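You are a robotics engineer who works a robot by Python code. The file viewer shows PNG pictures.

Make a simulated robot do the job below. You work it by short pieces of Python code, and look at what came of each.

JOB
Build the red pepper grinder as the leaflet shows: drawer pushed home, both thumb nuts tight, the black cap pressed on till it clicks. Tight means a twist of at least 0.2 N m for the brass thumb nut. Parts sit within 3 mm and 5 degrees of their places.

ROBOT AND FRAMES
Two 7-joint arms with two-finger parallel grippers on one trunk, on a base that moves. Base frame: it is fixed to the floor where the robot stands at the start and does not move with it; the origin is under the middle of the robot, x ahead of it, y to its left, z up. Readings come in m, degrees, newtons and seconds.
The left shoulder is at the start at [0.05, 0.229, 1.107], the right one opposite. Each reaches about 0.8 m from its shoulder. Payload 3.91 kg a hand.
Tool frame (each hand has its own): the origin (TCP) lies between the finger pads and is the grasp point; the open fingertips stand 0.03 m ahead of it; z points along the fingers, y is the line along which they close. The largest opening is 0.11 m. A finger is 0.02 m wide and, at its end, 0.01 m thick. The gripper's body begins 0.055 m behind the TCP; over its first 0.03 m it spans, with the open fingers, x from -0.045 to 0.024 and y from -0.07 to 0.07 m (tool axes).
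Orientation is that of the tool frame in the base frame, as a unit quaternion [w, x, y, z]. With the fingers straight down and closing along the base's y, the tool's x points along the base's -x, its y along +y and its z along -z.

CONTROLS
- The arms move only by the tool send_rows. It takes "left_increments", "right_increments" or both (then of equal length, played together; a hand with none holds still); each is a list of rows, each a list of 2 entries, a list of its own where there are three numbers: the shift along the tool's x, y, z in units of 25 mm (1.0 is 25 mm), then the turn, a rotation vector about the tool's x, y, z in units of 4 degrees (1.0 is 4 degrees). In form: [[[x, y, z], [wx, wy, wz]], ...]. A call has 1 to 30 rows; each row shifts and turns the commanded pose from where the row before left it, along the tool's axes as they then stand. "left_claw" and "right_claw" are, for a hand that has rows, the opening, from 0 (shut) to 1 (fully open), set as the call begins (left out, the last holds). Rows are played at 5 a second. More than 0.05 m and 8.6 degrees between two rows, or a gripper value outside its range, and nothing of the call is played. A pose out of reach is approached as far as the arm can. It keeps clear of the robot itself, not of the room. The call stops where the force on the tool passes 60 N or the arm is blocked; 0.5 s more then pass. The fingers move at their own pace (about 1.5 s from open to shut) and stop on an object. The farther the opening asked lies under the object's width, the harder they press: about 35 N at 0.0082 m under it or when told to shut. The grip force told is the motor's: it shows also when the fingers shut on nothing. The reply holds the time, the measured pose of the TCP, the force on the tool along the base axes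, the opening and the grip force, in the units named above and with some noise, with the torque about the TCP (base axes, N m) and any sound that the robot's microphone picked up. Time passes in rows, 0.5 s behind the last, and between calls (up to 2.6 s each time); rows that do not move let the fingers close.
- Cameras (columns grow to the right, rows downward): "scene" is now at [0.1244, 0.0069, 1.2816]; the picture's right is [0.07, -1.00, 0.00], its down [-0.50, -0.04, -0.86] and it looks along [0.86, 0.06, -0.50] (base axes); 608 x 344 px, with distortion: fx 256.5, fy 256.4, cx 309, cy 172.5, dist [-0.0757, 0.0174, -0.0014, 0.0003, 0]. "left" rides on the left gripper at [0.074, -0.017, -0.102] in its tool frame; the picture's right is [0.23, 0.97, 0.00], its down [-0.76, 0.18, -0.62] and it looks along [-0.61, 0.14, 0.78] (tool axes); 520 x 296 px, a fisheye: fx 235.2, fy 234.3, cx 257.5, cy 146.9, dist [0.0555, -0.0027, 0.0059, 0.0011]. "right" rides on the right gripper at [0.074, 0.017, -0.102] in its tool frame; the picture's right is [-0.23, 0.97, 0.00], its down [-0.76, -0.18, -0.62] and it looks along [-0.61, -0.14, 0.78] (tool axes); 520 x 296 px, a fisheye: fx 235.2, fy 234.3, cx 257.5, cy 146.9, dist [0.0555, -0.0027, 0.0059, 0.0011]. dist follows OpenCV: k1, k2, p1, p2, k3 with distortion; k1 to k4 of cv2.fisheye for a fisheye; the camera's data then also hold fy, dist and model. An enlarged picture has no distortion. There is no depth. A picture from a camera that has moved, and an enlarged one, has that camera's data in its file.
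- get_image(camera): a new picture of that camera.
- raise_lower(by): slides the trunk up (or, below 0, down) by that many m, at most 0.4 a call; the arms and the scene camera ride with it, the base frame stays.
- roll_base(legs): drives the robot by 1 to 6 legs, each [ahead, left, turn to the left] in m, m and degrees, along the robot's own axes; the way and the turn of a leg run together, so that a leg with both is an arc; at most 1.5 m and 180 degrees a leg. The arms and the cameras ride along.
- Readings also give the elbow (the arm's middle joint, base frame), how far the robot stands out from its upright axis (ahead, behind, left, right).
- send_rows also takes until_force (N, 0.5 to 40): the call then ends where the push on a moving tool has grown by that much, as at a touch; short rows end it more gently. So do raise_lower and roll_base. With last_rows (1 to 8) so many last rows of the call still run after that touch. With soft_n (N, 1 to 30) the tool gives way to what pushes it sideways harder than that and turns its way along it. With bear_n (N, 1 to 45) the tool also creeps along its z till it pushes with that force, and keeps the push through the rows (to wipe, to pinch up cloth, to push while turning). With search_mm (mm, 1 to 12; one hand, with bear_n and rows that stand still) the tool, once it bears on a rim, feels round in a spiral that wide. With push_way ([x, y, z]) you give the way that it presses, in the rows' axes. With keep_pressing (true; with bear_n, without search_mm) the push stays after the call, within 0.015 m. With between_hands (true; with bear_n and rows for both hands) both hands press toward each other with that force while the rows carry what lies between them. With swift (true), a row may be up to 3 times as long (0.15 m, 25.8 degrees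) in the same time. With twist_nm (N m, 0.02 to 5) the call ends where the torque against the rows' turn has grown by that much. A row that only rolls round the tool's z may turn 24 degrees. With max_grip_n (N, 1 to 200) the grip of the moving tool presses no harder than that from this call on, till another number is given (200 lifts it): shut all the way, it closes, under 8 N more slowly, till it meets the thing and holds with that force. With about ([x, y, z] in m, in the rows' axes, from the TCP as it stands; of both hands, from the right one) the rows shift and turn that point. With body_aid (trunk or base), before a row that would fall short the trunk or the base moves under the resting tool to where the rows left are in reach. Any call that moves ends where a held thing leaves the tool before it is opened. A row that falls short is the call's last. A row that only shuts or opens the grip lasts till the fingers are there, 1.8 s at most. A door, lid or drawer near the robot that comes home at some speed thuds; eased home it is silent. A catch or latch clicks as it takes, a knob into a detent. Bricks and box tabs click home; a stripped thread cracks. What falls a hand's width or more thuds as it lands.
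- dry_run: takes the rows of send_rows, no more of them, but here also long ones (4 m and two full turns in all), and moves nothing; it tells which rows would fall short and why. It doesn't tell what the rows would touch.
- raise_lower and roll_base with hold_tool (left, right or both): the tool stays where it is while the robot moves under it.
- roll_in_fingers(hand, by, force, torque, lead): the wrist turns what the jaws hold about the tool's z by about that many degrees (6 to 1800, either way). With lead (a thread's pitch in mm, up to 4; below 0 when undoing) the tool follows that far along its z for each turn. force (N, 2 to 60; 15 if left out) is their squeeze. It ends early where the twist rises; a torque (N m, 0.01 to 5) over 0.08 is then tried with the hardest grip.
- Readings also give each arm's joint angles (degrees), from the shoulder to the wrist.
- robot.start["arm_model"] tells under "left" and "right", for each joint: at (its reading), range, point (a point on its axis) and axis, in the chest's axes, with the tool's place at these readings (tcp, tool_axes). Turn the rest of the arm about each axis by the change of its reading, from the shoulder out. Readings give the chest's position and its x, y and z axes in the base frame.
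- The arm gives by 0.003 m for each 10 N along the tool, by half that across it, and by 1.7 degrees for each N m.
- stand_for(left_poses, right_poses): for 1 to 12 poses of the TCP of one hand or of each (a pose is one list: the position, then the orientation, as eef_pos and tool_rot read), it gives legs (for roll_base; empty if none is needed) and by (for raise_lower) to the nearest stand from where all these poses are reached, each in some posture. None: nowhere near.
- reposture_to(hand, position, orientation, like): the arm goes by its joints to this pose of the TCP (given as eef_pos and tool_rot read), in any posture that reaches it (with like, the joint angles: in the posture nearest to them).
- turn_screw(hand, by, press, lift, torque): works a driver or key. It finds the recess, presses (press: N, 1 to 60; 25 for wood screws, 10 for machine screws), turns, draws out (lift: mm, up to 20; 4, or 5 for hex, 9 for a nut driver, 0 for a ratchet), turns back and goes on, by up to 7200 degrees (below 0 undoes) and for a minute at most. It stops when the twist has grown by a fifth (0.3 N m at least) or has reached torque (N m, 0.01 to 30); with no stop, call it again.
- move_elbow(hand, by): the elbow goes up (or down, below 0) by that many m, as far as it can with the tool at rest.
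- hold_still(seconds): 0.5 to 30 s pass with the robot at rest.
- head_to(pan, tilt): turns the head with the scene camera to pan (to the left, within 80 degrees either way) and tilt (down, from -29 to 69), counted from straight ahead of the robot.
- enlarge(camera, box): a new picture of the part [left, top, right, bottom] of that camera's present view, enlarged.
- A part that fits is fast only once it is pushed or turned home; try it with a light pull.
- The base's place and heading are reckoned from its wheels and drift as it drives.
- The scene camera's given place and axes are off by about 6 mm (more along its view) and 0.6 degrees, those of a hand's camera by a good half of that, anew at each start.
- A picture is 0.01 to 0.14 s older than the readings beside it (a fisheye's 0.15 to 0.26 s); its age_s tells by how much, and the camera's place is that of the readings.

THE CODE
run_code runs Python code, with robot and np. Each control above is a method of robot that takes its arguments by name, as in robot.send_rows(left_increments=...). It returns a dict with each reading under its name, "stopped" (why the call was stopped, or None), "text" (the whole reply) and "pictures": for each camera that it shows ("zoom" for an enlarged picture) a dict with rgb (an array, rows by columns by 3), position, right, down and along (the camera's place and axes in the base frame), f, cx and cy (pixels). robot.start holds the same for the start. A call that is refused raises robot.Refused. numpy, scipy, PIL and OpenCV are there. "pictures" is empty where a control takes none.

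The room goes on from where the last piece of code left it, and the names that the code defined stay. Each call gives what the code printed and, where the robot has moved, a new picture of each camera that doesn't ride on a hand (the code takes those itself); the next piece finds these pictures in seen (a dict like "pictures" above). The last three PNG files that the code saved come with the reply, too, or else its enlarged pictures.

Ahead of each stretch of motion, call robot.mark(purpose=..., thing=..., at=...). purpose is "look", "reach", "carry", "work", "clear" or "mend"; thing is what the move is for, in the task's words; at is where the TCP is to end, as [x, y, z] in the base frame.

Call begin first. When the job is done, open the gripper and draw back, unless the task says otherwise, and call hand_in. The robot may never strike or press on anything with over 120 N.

Request:
begin()

```text
The code runs in /workdir/runs/start0.
t: 0.0
left_eef_pos: [0.3157, 0.1563, 1.2013]
left_tool_rot: [0.0, -0.001, 1.0, 0.0]
left_contact_force: [-1.0, 0.4, 0.5]
left_ft_torque: [-0.01, 0.0, 0.02]
left_opening: 0.11
left_gripper_force: 0.0
left_joint angles: [124.2, 40.3, -74.2, 106.7, -50.4, 115.2, -100.4]
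left_elbow: [0.2538, 0.4165, 1.2505]
right_eef_pos: [0.3263, -0.1327, 1.1189]
right_tool_rot: [0.0, 0.0, 1.0, 0.001]
right_contact_force: [-0.8, 1.1, 0.4]
right_ft_torque: [0.01, -0.01, 0.02]
right_opening: 0.1099
right_gripper_force: 0.1
right_joint angles: [102.5, 36.8, -62.6, 116.6, -63.3, 115.2, -91.6]
right_elbow: [0.3021, -0.3993, 1.172]
trunk travel left (down, up): [-0.327, 0.176]
robot x, y, heading: [-0.001, -0.0031, 0.0]
stands out: [0.377, 0.295, 0.481, 0.469]
chest position: [-0.0001, -0.0003, 1.1081]
chest axes: [[1.0, 0.0, 0.0], [0.0, 1.0, 0.0], [0.0, 0.0, 1.0]]
head pan, tilt: [4.1, 30.3]
at 0 s; pictures: scene
```

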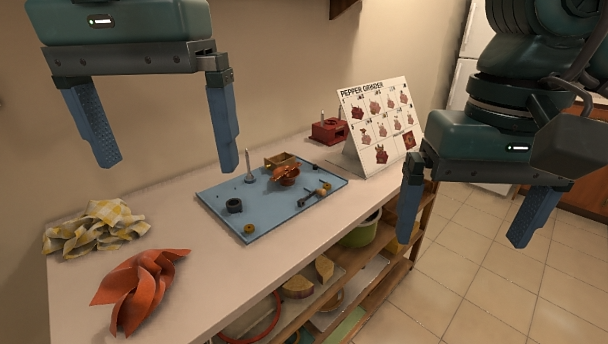

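```python
from PIL import Image
import cv2, json
def save(p,name):
    Image.fromarray(p['rgb']).save(name)
print(robot.start.keys())
p=robot.start['pictures']['scene']
print({k:v for k,v in p.items() if k!='rgb'})
r=robot.enlarge(camera='scene',box=[325,70,435,180]); save(r['pictures']['zoom'],'a.png'); print(r['pictures']['zoom']['rgb'].shape)
print({k:v for k,v in r['pictures']['zoom'].items() if k!='rgb'})
r=robot.enlarge(camera='scene',box=[190,140,360,250]); save(r['pictures']['zoom'],'b.png')
r=robot.enlarge(camera='scene',box=[295,95,365,155]); save(r['pictures']['zoom'],'c.png')
print(robot.start['arm_model'])
```

```text
dict_keys(['stopped', 'text', 't', 'left_eef_pos', 'left_tool_rot', 'left_contact_force', 'left_ft_torque', 'left_opening', 'left_gripper_force', 'left_joint angles', 'left_elbow', 'right_eef_pos', 'right_tool_rot', 'right_contact_force', 'right_ft_torque', 'right_opening', 'right_gripper_force', 'right_joint angles', 'right_elbow', 'trunk travel left (down, up)', 'robot x, y, heading', 'stands out', 'chest position', 'chest axes', 'head pan, tilt', 'pictures', 'arm_model'])
{'position': array([0.1244, 0.0069, 1.2816]), 'right': array([ 0.0722, -0.9974,  0.    ]), 'down': array([-0.5036, -0.0365, -0.8632]), 'along': array([ 0.8609,  0.0624, -0.5049]), 'f': 256.5, 'cx': 309.0, 'cy': 172.5, 'fy': 256.4, 'dist': array([-0.0757,  0.0174, -0.0014,  0.0003,  0.    ]), 'model': 'radial', 'age_s': 0.03}
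(346, 608, 3)
{'position': array([0.1244, 0.0069, 1.2816]), 'right': array([ 0.0722, -0.9974,  0.    ]), 'down': array([-0.5036, -0.0365, -0.8632]), 'along': array([ 0.8609,  0.0624, -0.5049]), 'f': 784.4, 'cx': 81.3, 'cy': 322.0, 'age_s': 0.03}
{'left': {'at': [124.2, 40.27, -74.23, 106.72, -50.44, 115.16, -100.39], 'range': [[-66.0, 170.0], [-23.0, 147.0], [-147.0, 147.0], [2.0, 144.0], [-164.0, 164.0], [-115.0, 115.0], [-172.0, 172.0]], 'point': [[0.05, 0.1646, 0.0], [0.05, 0.229, 0.0], [0.1087, 0.2891, 0.0399], [0.2529, 0.4147, 0.1445], [0.2829, 0.3375, 0.1969], [0.3165, 0.1561, 0.284], [0.3165, 0.156, 0.229]], 'axis': [[0.0, -1.0, 0.0], [-0.5621, 0.0, 0.8271], [-0.6311, -0.6464, -0.4289], [0.6863, -0.2074, -0.6972], [-0.1648, 0.8892, -0.4268], [0.9832, 0.1823, 0.0001], [-0.0005, 0.0017, 1.0]], 'slides': [False, False, False, False, False, False, False], 'tcp': [0.3166, 0.1557, 0.094], 'tool_axes': [[-1.0, -0.002, -0.0004], [-0.002, 1.0, -0.0017], [0.0005, -0.0017, -1.0]]}, 'right': {'at': [102.5, 36.78, -62.62, 116.58, -63.25, 115.16, -91.59], 'range': [[-66.0, 170.0], [-23.0, 147.0], [-147.0, 147.0], [2.0, 144.0], [-164.0, 164.0], [-115.0, 115.0], [-172.0, 172.0]], 'point': [[0.05, -0.1646, 0.0], [0.05, -0.229, 0.0], [0.1227, -0.2847, 0.0161], [0.3008, -0.4004, 0.065], [0.321, -0.318, 0.1141], [0.3262, -0.1336, 0.2012], [0.3262, -0.1335, 0.1462]], 'axis': [[0.0, -1.0, 0.0], [0.2164, 0.0, -0.9763], [0.7819, -0.5988, 0.1733], [-0.461, -0.3683, 0.8074], [0.0254, 0.904, 0.4269], [-0.9996, 0.0283, -0.0003], [0.0004, 0.0018, -1.0]], 'slides': [False, False, False, False, False, False, False], 'tcp': [0.3262, -0.1332, 0.0112], 'tool_axes': [[-1.0, 0.0006, -0.0004], [0.0006, 1.0, 0.0018], [0.0004, 0.0018, -1.0]]}}
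at 0 s; pictures: a.png, b.png, c.png
```

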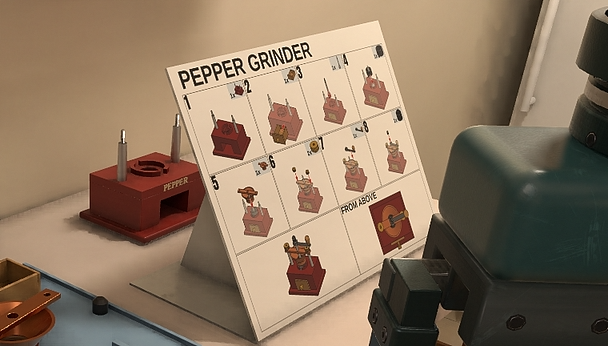

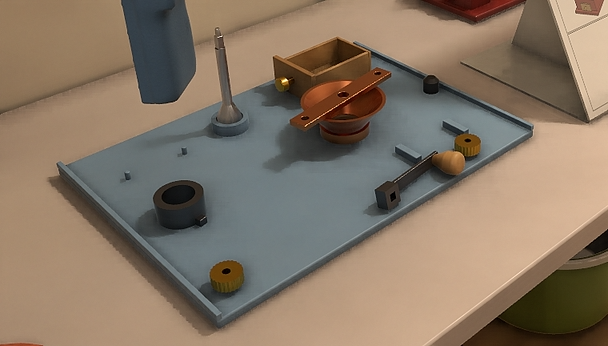

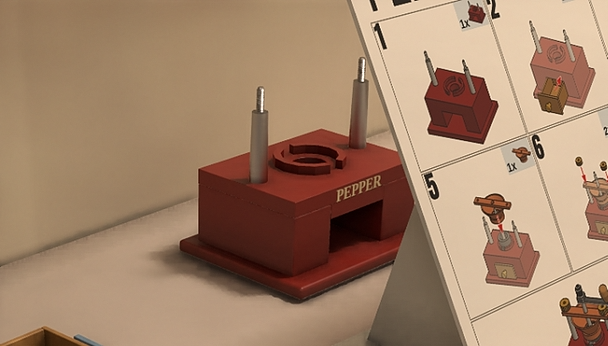

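```python
def zoom(cam,box,name=None,scale=1):
    r=robot.enlarge(camera=cam,box=box); p=r['pictures']['zoom']
    if name:
        im=Image.fromarray(p['rgb'])
        if scale!=1: im=im.resize((int(im.width*scale),int(im.height*scale)),Image.LANCZOS)
        im.save(name)
    return p
zoom('scene',[338,88,392,124],'a.png',2)
zoom('scene',[372,82,426,118],'b.png',2)
zoom('scene',[346,112,400,148],'c.png',2)
```

```text
at 0 s; pictures: a.png, b.png, c.png
```

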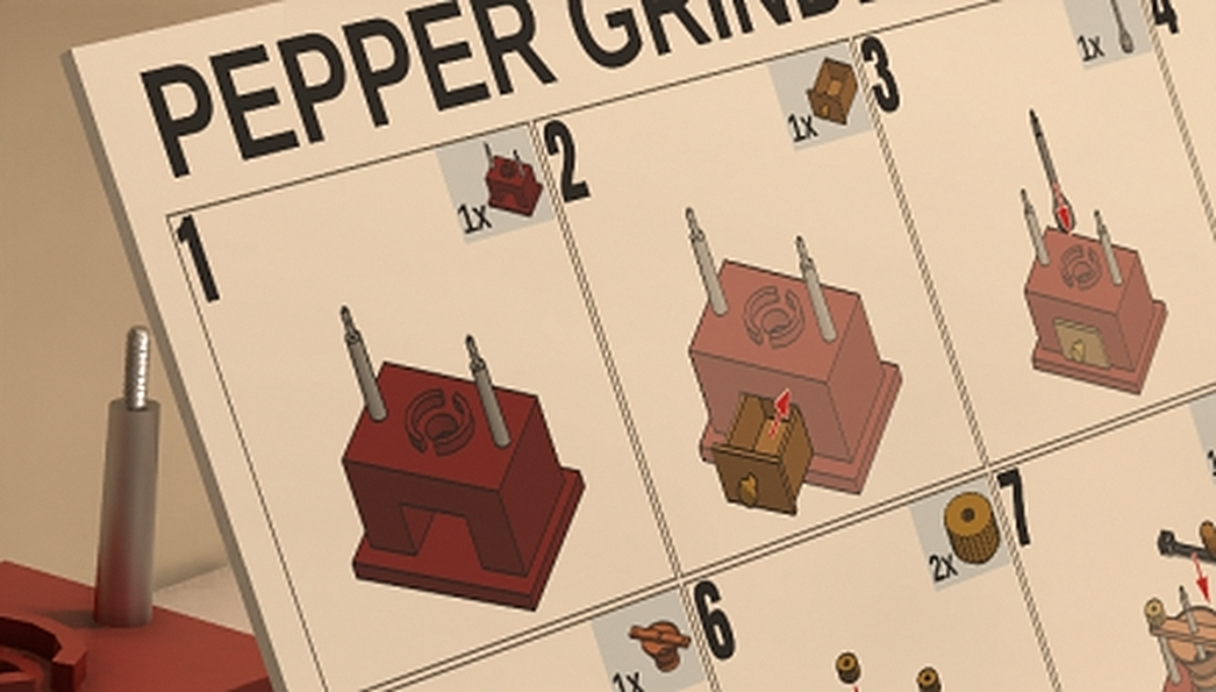

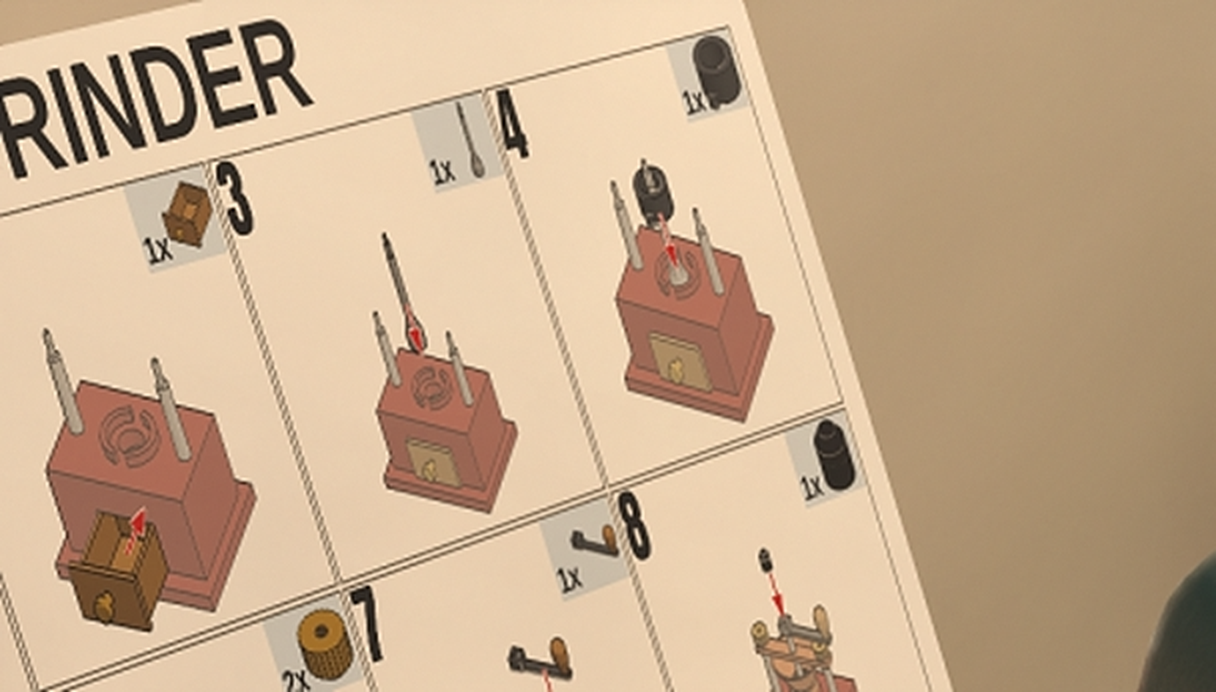

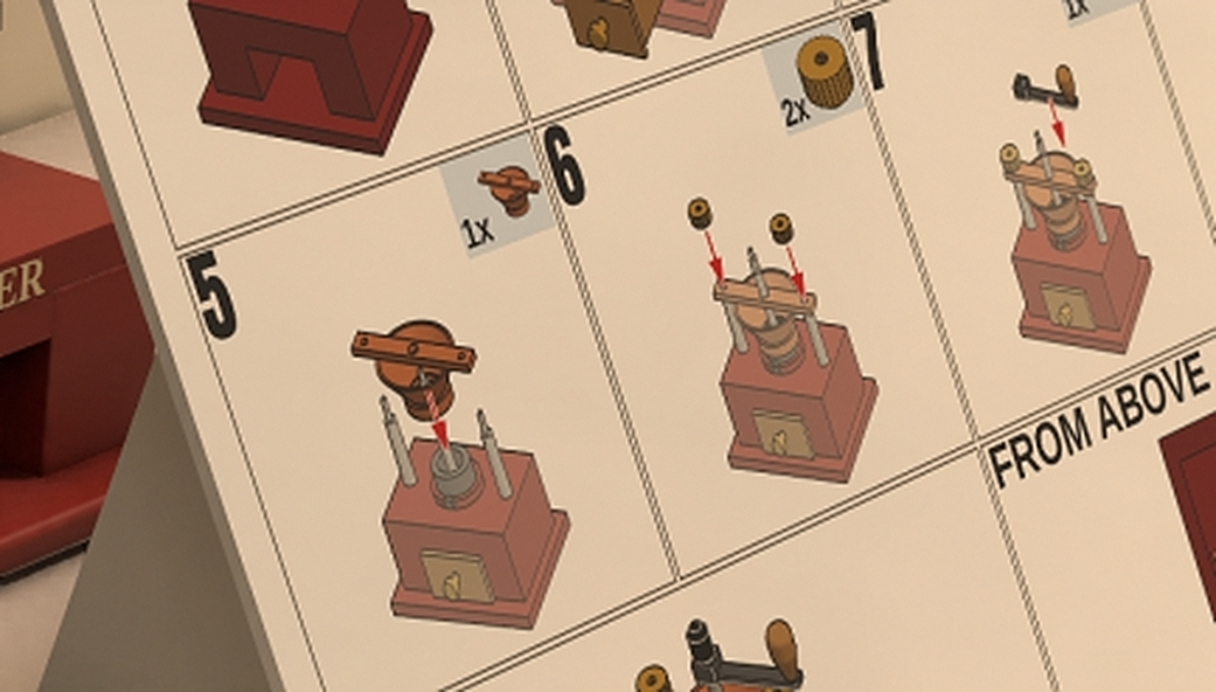

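```python
zoom('scene',[378,105,426,137],'a.png',2)
zoom('scene',[360,138,405,172],'b.png',2)
zoom('scene',[388,124,428,156],'c.png',2)
```

```text
at 0 s; pictures: a.png, b.png, c.png
```

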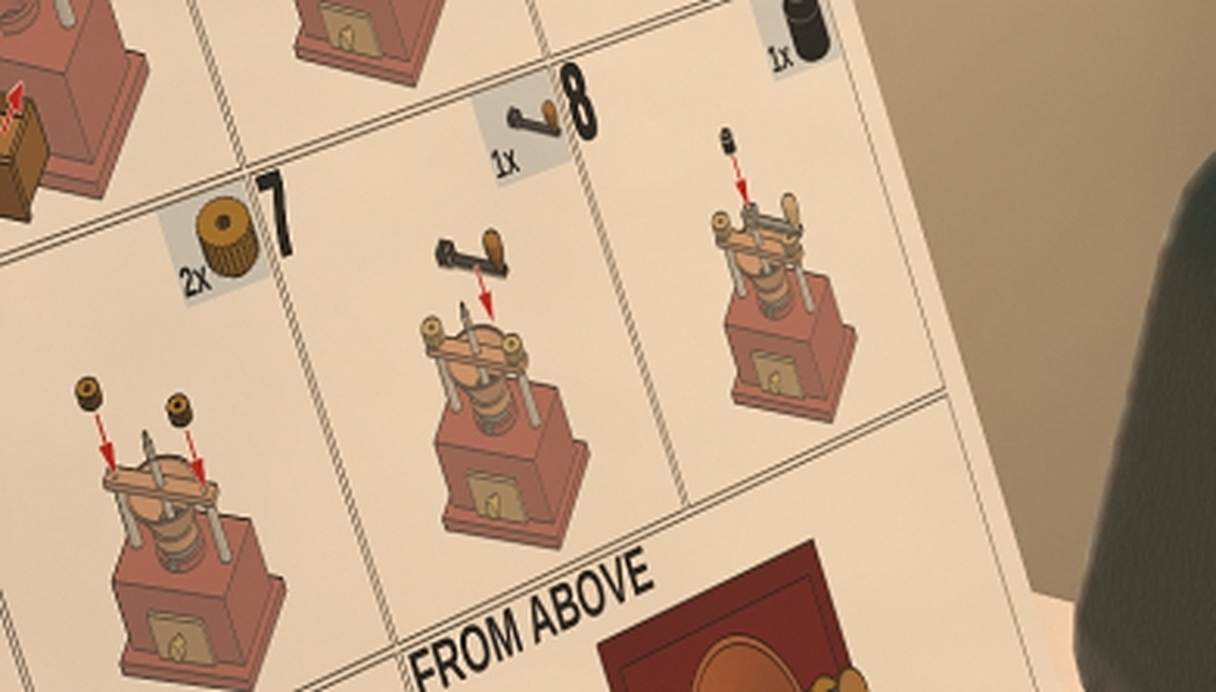

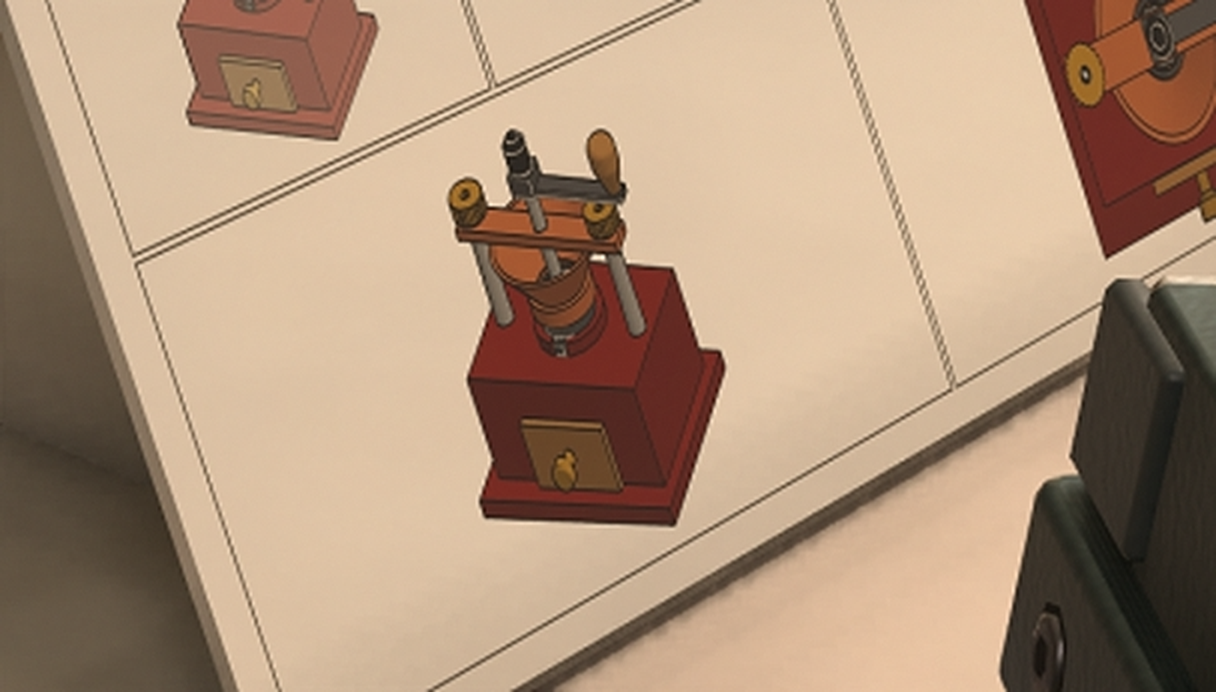

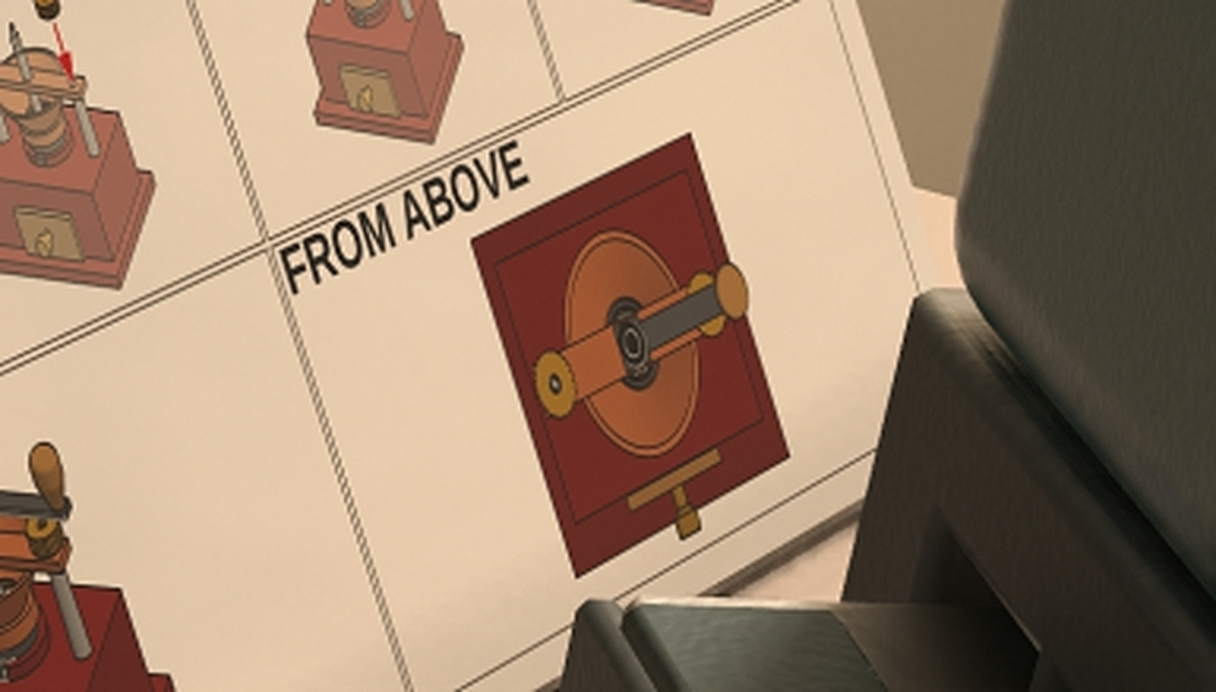

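```python
zoom('scene',[215,170,275,245],'a.png',2)
zoom('scene',[238,142,310,192],'b.png',2)
zoom('scene',[290,160,350,212],'c.png',2)
```

```text
at 0 s; pictures: a.png, b.png, c.png
```

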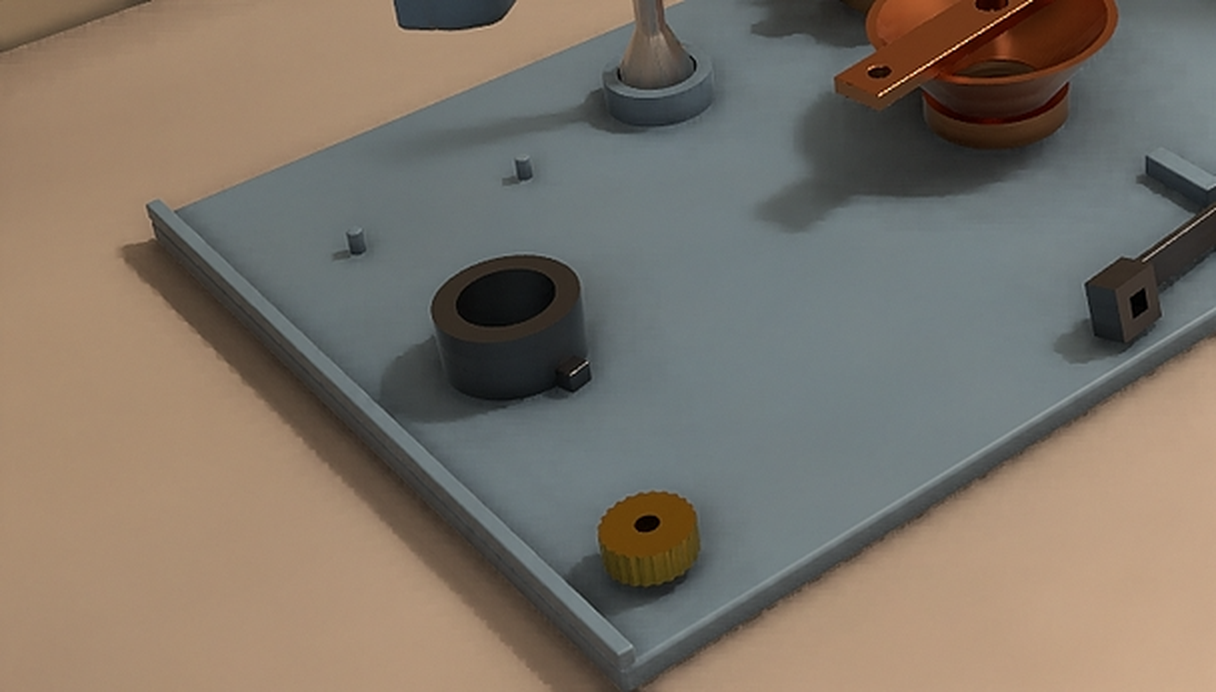

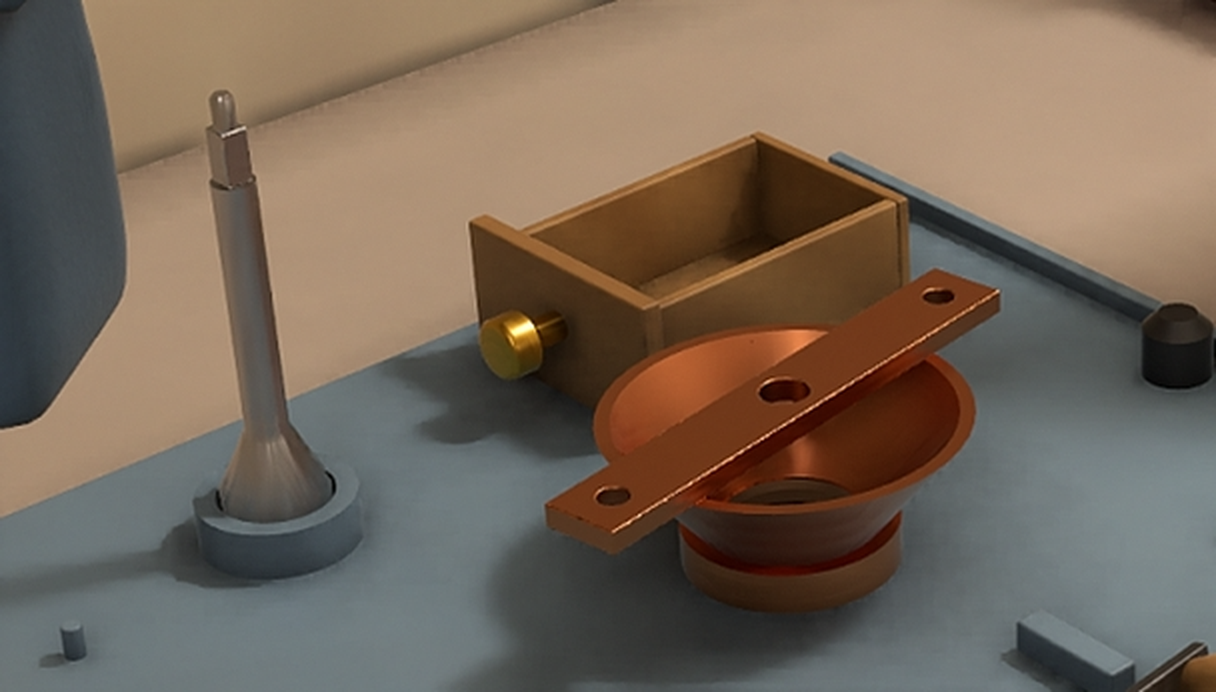

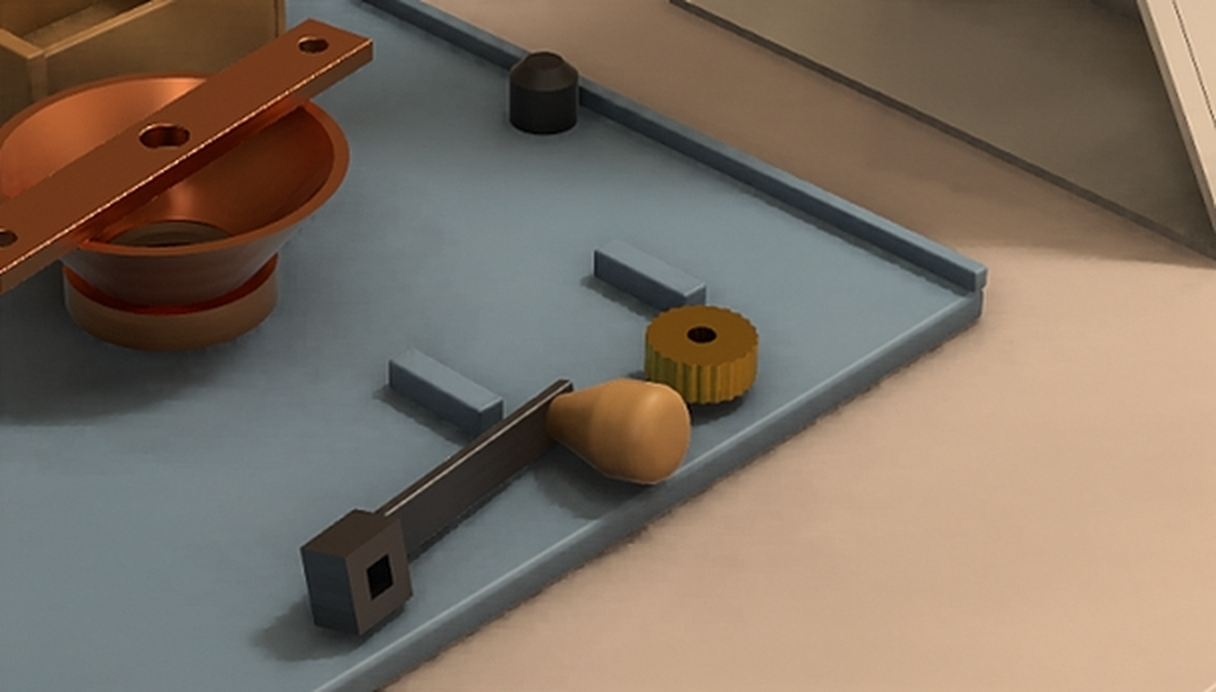

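```python
L0=robot.get_image(camera='left')['pictures']['left']; R0=robot.get_image(camera='right')['pictures']['right']
S0=robot.get_image(camera='scene')['pictures']['scene']
def save(p,name,scale=2):
    im=Image.fromarray(p['rgb']); im.resize((int(im.width*scale),int(im.height*scale)),Image.LANCZOS).save(name)
save(L0,'a.png');save(R0,'b.png');save(S0,'c.png')
for p in (L0,R0): print({k:v for k,v in p.items() if k!='rgb'})
```

```text
{'position': array([0.243 , 0.1376, 1.3026]), 'right': array([-0.2289,  0.9735, -0.0016]), 'down': array([0.7614, 0.18  , 0.6227]), 'along': array([ 0.6066,  0.1413, -0.7824]), 'f': 235.2, 'cx': 257.5, 'cy': 146.9, 'fy': 234.3, 'dist': array([ 0.0555, -0.0027,  0.0059,  0.0011]), 'model': 'fisheye', 'age_s': 0.237}
{'position': array([ 0.2524, -0.116 ,  1.2197]), 'right': array([0.2289, 0.9734, 0.0023]), 'down': array([ 0.7617, -0.1806,  0.6223]), 'along': array([ 0.6061, -0.1407, -0.7828]), 'f': 235.2, 'cx': 257.5, 'cy': 146.9, 'fy': 234.3, 'dist': array([ 0.0555, -0.0027,  0.0059,  0.0011]), 'model': 'fisheye', 'age_s': 0.221}
at 0 s; pictures: a.png, b.png, c.png
```

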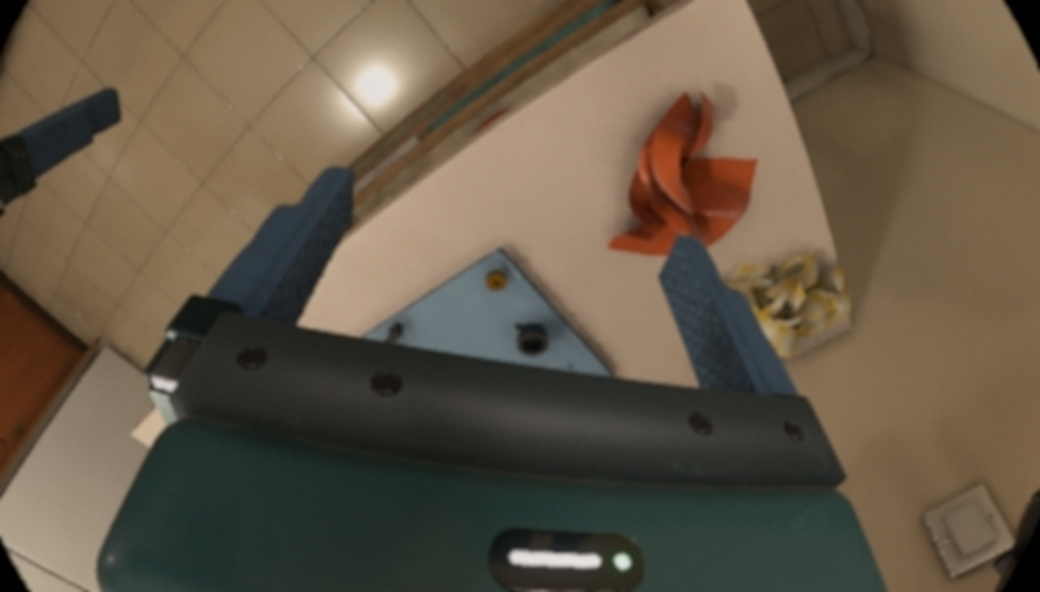

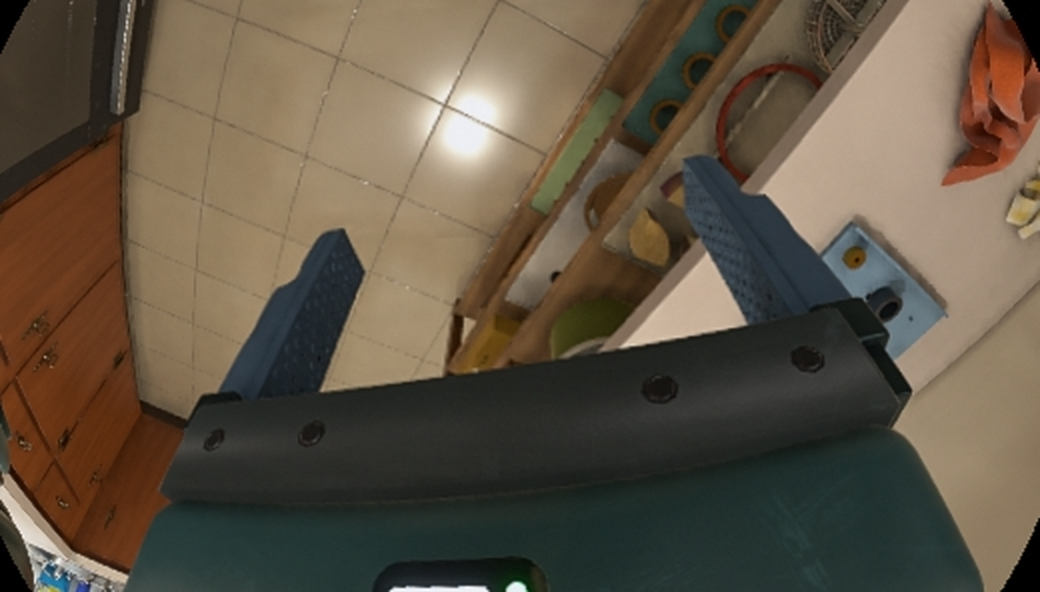

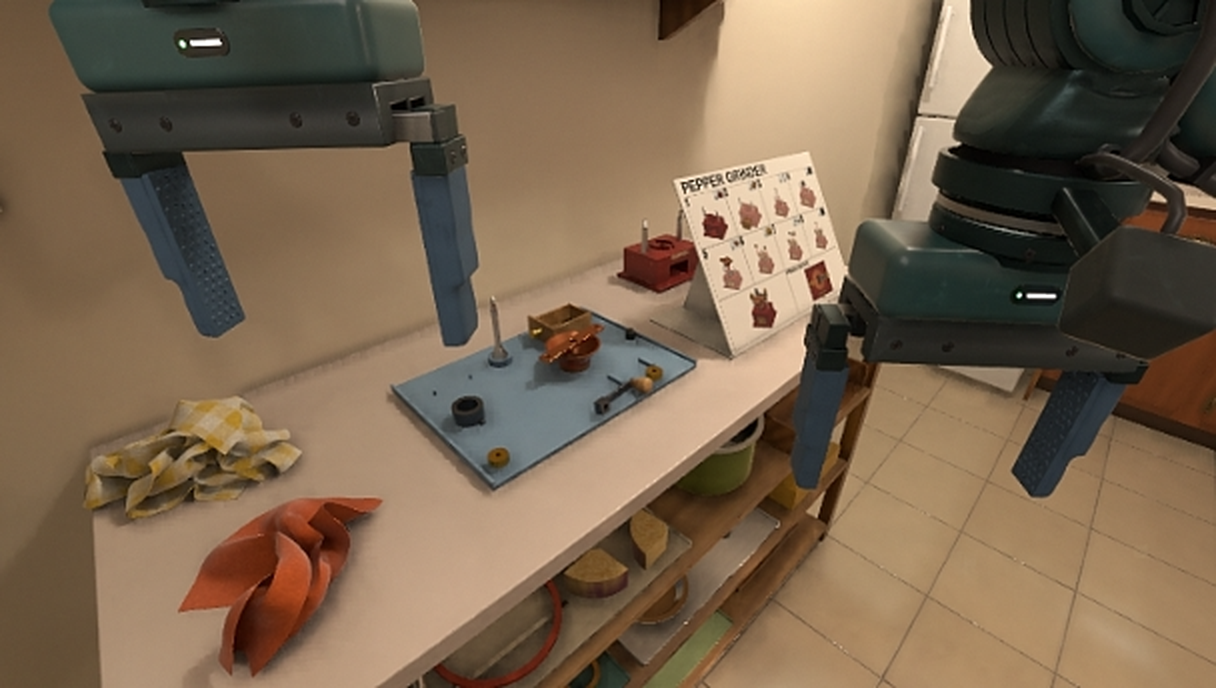

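```python
from scipy.spatial.transform import Rotation as Rot
np.set_printoptions(precision=4,suppress=True,linewidth=150)
def ray(p,u,v):
    f=p['f'];fy=p.get('fy',f);K=np.array([[f,0,p['cx']],[0,fy,p['cy']],[0,0,1.]])
    pt=np.array([[[u,v]]],float)
    m=p.get('model')
    if m=='fisheye': x,y=cv2.fisheye.undistortPoints(pt,K,np.array(p['dist'],float))[0,0]
    elif m=='radial': x,y=cv2.undistortPointsIter(pt,K,np.array(p['dist'],float),None,None,(3,100,1e-9))[0,0]
    else: x,y=(u-p['cx'])/f,(v-p['cy'])/fy
    d=x*np.array(p['right'])+y*np.array(p['down'])+np.array(p['along'])
    return np.array(p['position']),d/np.linalg.norm(d)
def proj(p,X):
    X=np.atleast_2d(np.array(X,float))-p['position']
    c=np.stack([X@p['right'],X@p['down'],X@p['along']],1)
    f=p['f'];fy=p.get('fy',f);K=np.array([[f,0,p['cx']],[0,fy,p['cy']],[0,0,1.]])
    m=p.get('model')
    if m=='fisheye': o=cv2.fisheye.projectPoints(c[None],np.zeros(3),np.zeros(3),K,np.array(p['dist'],float))[0][0]
    elif m=='radial': o=cv2.projectPoints(c,np.zeros(3),np.zeros(3),K,np.array(p['dist'],float))[0][:,0]
    else: o=np.stack([c[:,0]/c[:,2]*f+p['cx'],c[:,1]/c[:,2]*fy+p['cy']],1)
    return o if len(o)>1 else o[0]
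def tri(rays):
    A=np.zeros((3,3));b=np.zeros(3)
    for o,d in rays:
        M=np.eye(3)-np.outer(d,d);A+=M;b+=M@o
    X=np.linalg.solve(A,b)
    return X,[float(round(np.linalg.norm(np.cross(X-o,d))*1000,2)) for o,d in rays]
def onz(p,u,v,z):
    o,d=ray(p,u,v);return o+d*(z-o[2])/d[2]
def h(u,s=2): return (u+0.5)/s-0.5
def ray2(p,u,v,s=2): return ray(p,h(u,s),h(v,s))
def onz2(p,u,v,z,s=2): return onz(p,h(u,s),h(v,s),z)
print(tri([ray2(S0,498,455),ray2(L0,497,280),ray2(R0,855,258)]))
print(tri([ray2(S0,494,488),ray2(L0,501,249),ray2(R0,853,221)]))
print(tri([ray2(S0,382,499),ray2(L0,610,245),ray2(R0,943,184)]))
```

```text
(array([0.5734, 0.1891, 0.8559]), [4.61, 2.85, 2.8])
(array([0.5352, 0.1859, 0.842 ]), [4.69, 3.72, 4.26])
(array([0.5032, 0.3074, 0.8436]), [4.99, 3.74, 1.94])
at 0 s; pictures: none, as the robot has not moved
```

```python
zc=0.838
pts=dict(e1=(408,686),e2=(600,530),e3=(790,388),backL=(92,447),back2=(400,335),back3=(615,260),leftnear=(103,686),trayN=(494,490),trayL=(390,390),trayR=(696,368),leafFL=(731,358),leafBL=(650,320),bodyN=(659,293),bodyL=(617,276))
P={k:onz2(S0,*v,zc) for k,v in pts.items()}
for k in P: print(k,P[k])
d=P['e3']-P['e1'];print(np.degrees(np.arctan2(d[1],d[0])))
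d=P['back3']-P['backL'];print(np.degrees(np.arctan2(d[1],d[0])))
d=P['trayR']-P['trayN'];print(np.degrees(np.arctan2(d[1],d[0])),np.linalg.norm(d))
d=P['trayL']-P['trayN'];print(np.degrees(np.arctan2(d[1],d[0])),np.linalg.norm(d))
for n,(u,v) in dict(leg=(826,540),fr=(1015,395),cab=(1100,410),cab2=(1214,440),b=(700,680)).items(): print(n,onz2(S0,u,v,0))
for n,(u,v) in dict(leg=(460,305),c1=(140,402),c2=(128,150),c3=(140,110),c4=(152,10),c5=(185,422)).items(): print(n,onz2(R0,u,v,0))
```

```text
e1 [0.3166 0.1937 0.838 ]
e2 [0.49   0.0532 0.838 ]
e3 [ 0.7723 -0.206   0.838 ]
backL [0.5572 0.7491 0.838 ]
back2 [0.8892 0.4566 0.838 ]
back3 [1.2857 0.0995 0.838 ]
leftnear [0.2877 0.4491 0.838 ]
trayN [0.5376 0.1822 0.838 ]
trayL [0.7225 0.3966 0.838 ]
trayR [ 0.8187 -0.0668  0.838 ]
leafFL [ 0.8533 -0.1263  0.838 ]
leafBL [0.9794 0.0097 0.838 ]
bodyN [ 1.1024 -0.0066  0.838 ]
bodyL [1.187  0.0873 0.838 ]
-41.25831275294486
-41.721470282942896
-41.53126959209413 0.37555621203592154
49.22131631492831 0.2830957239853707
leg [ 1.184  -0.5493  0.    ]
fr [ 2.001  -1.6061  0.    ]
cab [ 1.9077 -1.9244 -0.    ]
cab2 [ 1.7278 -2.2543  0.    ]
b [ 0.751  -0.1417  0.    ]
leg [ 1.1987 -0.5287  0.    ]
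c1 [ 1.4507 -2.443   0.    ]
c2 [ 0.328  -1.4141  0.    ]
c3 [ 0.2344 -1.2811  0.    ]
c4 [-0.0043 -1.0749  0.    ]
c5 [ 1.6378 -2.2392  0.    ]
at 0 s; pictures: none, as the robot has not moved
```

```python
Zb=zoom('scene',[303,102,357,150],'a.png',2)
Zl=zoom('scene',[300,66,440,186],'b.png',2)
Zt=zoom('scene',[190,140,360,250],'c.png',2)
```

```text
at 0 s; pictures: a.png, b.png, c.png
```

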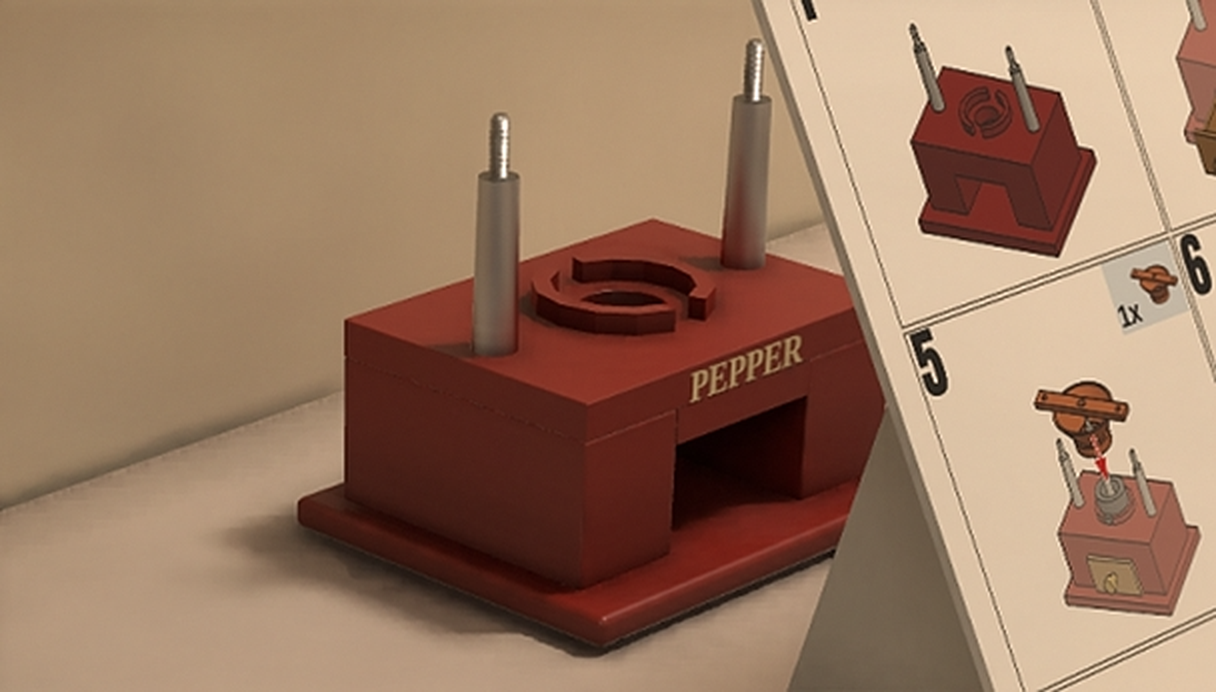

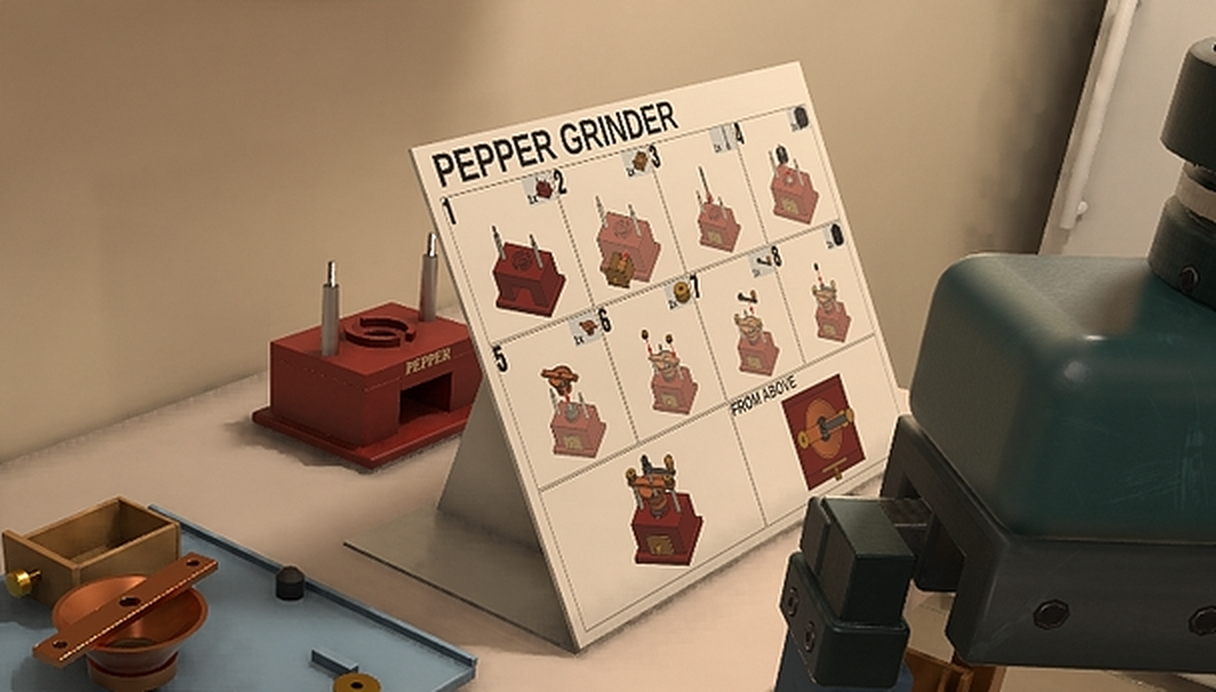

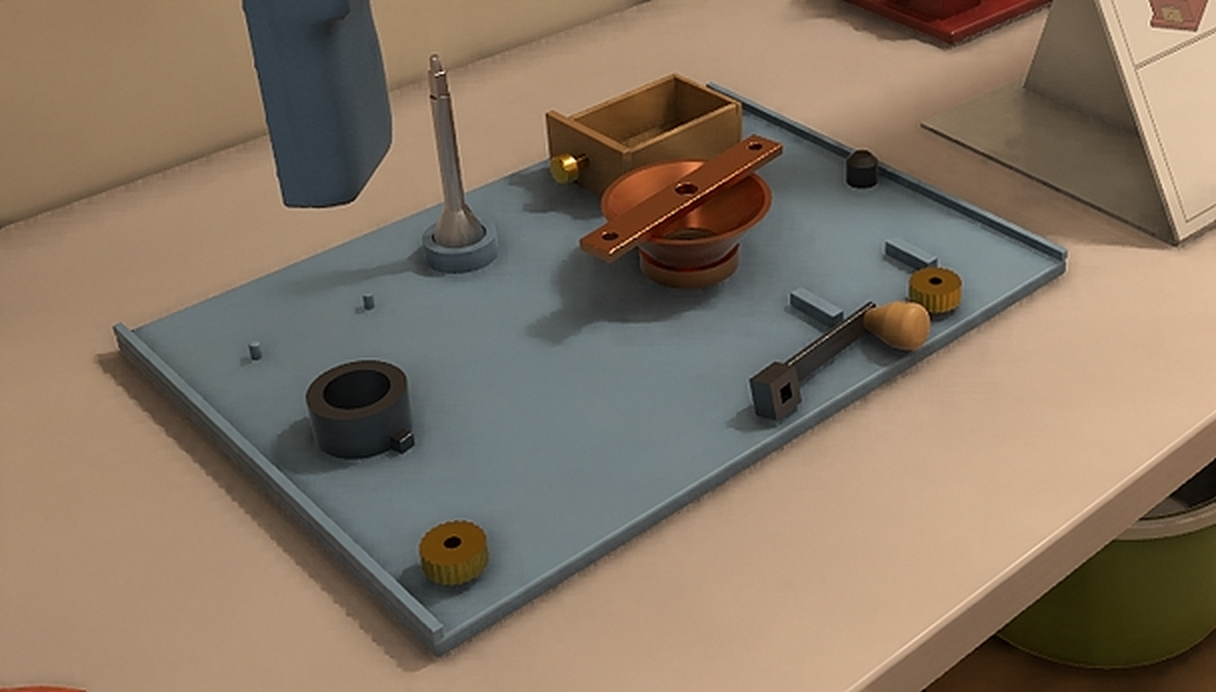

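```python
th0=np.radians(48.6); nn=np.array([np.cos(th0),np.sin(th0),0]); uu=np.array([np.sin(th0),-np.cos(th0),0])
def ad(X): return np.array([X@uu,X@nn,X[2]])
def zabove(p,u,v,X):
    o,d=ray2(p,u,v); t=((X[:2]-o[:2])@d[:2])/(d[:2]@d[:2]); return o+t*d
c=onz2(Zb,603,652,zc); print('near corner',ad(c)); 
t=zabove(Zb,603,614,c); print('plate top',t[2]-zc)
print('plate left',ad(onz2(Zb,298,500,t[2])))
b=onz2(Zb,582,590,t[2]); print('block near',ad(b)); 
bt=zabove(Zb,587,405,b); print('block top',bt[2]-zc)
print('block left',ad(onz2(Zb,345,321,bt[2])),'far',ad(onz2(Zb,654,219,bt[2])))
p1=onz2(Zb,495,348,bt[2]);p2=onz2(Zb,743,262,bt[2]);print('posts',ad(p1),ad(p2))
print(zabove(Zb,499,176,p1)[2]-zc,zabove(Zb,501,113,p1)[2]-zc,zabove(Zb,752,99,p2)[2]-zc)
print('post dia',44/2/Zb['f']*((p1-Zb['position'])@Zb['along']))
lf=onz2(Zl,580,652,zc);print('leaf',ad(lf))
def ona(p,u,v,a):
    o,d=ray2(p,u,v); return o+d*(a-o@uu)/(d@uu)
def ond(p,u,v,a):
    o,d=ray2(p,u,v); return o+d*(a-o@nn)/(d@nn)
tl=ona(Zl,411,148,lf@uu);print(ad(tl),ad(ond(Zl,799,62,tl@nn)))
zt=zc+0.007
for n,(u,v) in dict(ring=(363,428),nut1=(456,565),nut2=(934,298),shaft=(461,250),hopper=(689,264),hub=(778,412),knob=(900,340),cap=(862,180),drawerfl=(552,170),drawerbr=(740,155),pin1=(255,358),pin2=(368,307),bar1=(816,313),bar2=(910,260)).items(): print(n,ad(onz2(Zt,u,v,zt)))
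for n,(u,v) in dict(c1=(382,499),c2=(255,675),c3=(178,610),c4=(325,600),c5=(352,550),y1=(302,455),y2=(130,520)).items(): print(n,ad(onz2(S0,u,v,zc)))
for k in P: print(k,ad(P[k]))
```

```text
near corner [0.8256 0.7162 0.838 ]
plate top 0.011935414920863141
plate left [0.8223 0.8389 0.8499]
block near [0.8336 0.7322 0.8499]
block top 0.06880418067922422
block left [0.8335 0.8301 0.9068] far [0.9727 0.8284 0.9068]
posts [0.8485 0.7827 0.9068] [0.9604 0.7811 0.9068]
0.12053440065533583 0.13886237264785595 0.12029431393403789
post dia 0.012951053290387675
leaf [0.7243 0.4644 0.838 ]
[0.7243 0.6121 1.1022] [1.1713 0.6121 1.0961]
ring [0.3283 0.6225 0.845 ]
nut1 [0.3098 0.5202 0.845 ]
nut2 [0.5847 0.5152 0.845 ]
shaft [0.4418 0.7185 0.845 ]
hopper [0.518  0.6247 0.845 ]
hub [0.4668 0.5026 0.845 ]
knob [0.5463 0.5024 0.845 ]
cap [0.6444 0.6237 0.845 ]
drawerfl [0.5266 0.7555 0.845 ]
drawerbr [0.6149 0.6938 0.845 ]
pin1 [0.3193 0.7047 0.845 ]
pin2 [0.3795 0.7054 0.845 ]
bar1 [0.5335 0.5469 0.845 ]
bar2 [0.602  0.5476 0.845 ]
c1 [0.1803 0.5693 0.838 ]
c2 [0.0168 0.4504 0.838 ]
c3 [-0.0232  0.566   0.838 ]
c4 [0.0861 0.482  0.838 ]
c5 [0.1274 0.5219 0.838 ]
y1 [0.1342 0.714  0.838 ]
y2 [-0.0482  0.7351  0.838 ]
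e1 [0.1094 0.3547 0.838 ]
e2 [0.3323 0.3639 0.838 ]
e3 [0.7155 0.3562 0.838 ]
backL [-0.0775  0.9304  0.838 ]
back2 [0.3651 0.9306 0.838 ]
back3 [0.8986 0.9249 0.838 ]
leftnear [-0.0812  0.5272  0.838 ]
trayN [0.2827 0.4922 0.838 ]
trayL [0.2796 0.7753 0.838 ]
trayR [0.6583 0.4913 0.838 ]
leafFL [0.7236 0.4695 0.838 ]
leafBL [0.7282 0.655  0.838 ]
bodyN [0.8313 0.7241 0.838 ]
bodyL [0.8327 0.8505 0.838 ]
at 0 s; pictures: none, as the robot has not moved
```

```python
Zw=zoom('scene',[300,0,400,50],'a.png',2)
zoom('left',[225,118,290,185],'b.png',2)
zoom('right',[400,105,465,170],'c.png',2)
print(ad(ond(S0,660,40,0.94)),ad(ona(S0,715,3,ad(ond(S0,660,40,0.94))[0])))
def W(a,d,z): return a*uu+d*nn+np.array([0,0,z])
def Rdown(yaw): return Rot.from_euler('z',yaw,degrees=True)*Rot.from_matrix(np.diag([-1.,1,-1]))
def q_of(R): x,y,z,w=R.as_quat(); return [float(w),float(x),float(y),float(z)]
def R_of(q): return Rot.from_quat([q[1],q[2],q[3],q[0]])
def pose(X,R): return [float(x) for x in X]+q_of(R)
print(robot.stand_for(left_poses=[pose(W(0.904,0.781,0.915),Rdown(-41.4)),pose(W(0.904,0.781,1.08),Rdown(-41.4))]))
```

```text
[1.0523 0.94   1.3054] [1.0523 0.7988 1.3696]
{'stopped': None, 'text': 'legs: [[0.675, -0.525, 0.0], [0.0, 0.0, -30.0]]\nby: 0.1', 'legs': [[0.675, -0.525, 0.0], [0.0, 0.0, -30.0]], 'by': 0.1, 'pictures': {}}
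at 0 s; pictures: scene, a.png, b.png, c.png
```

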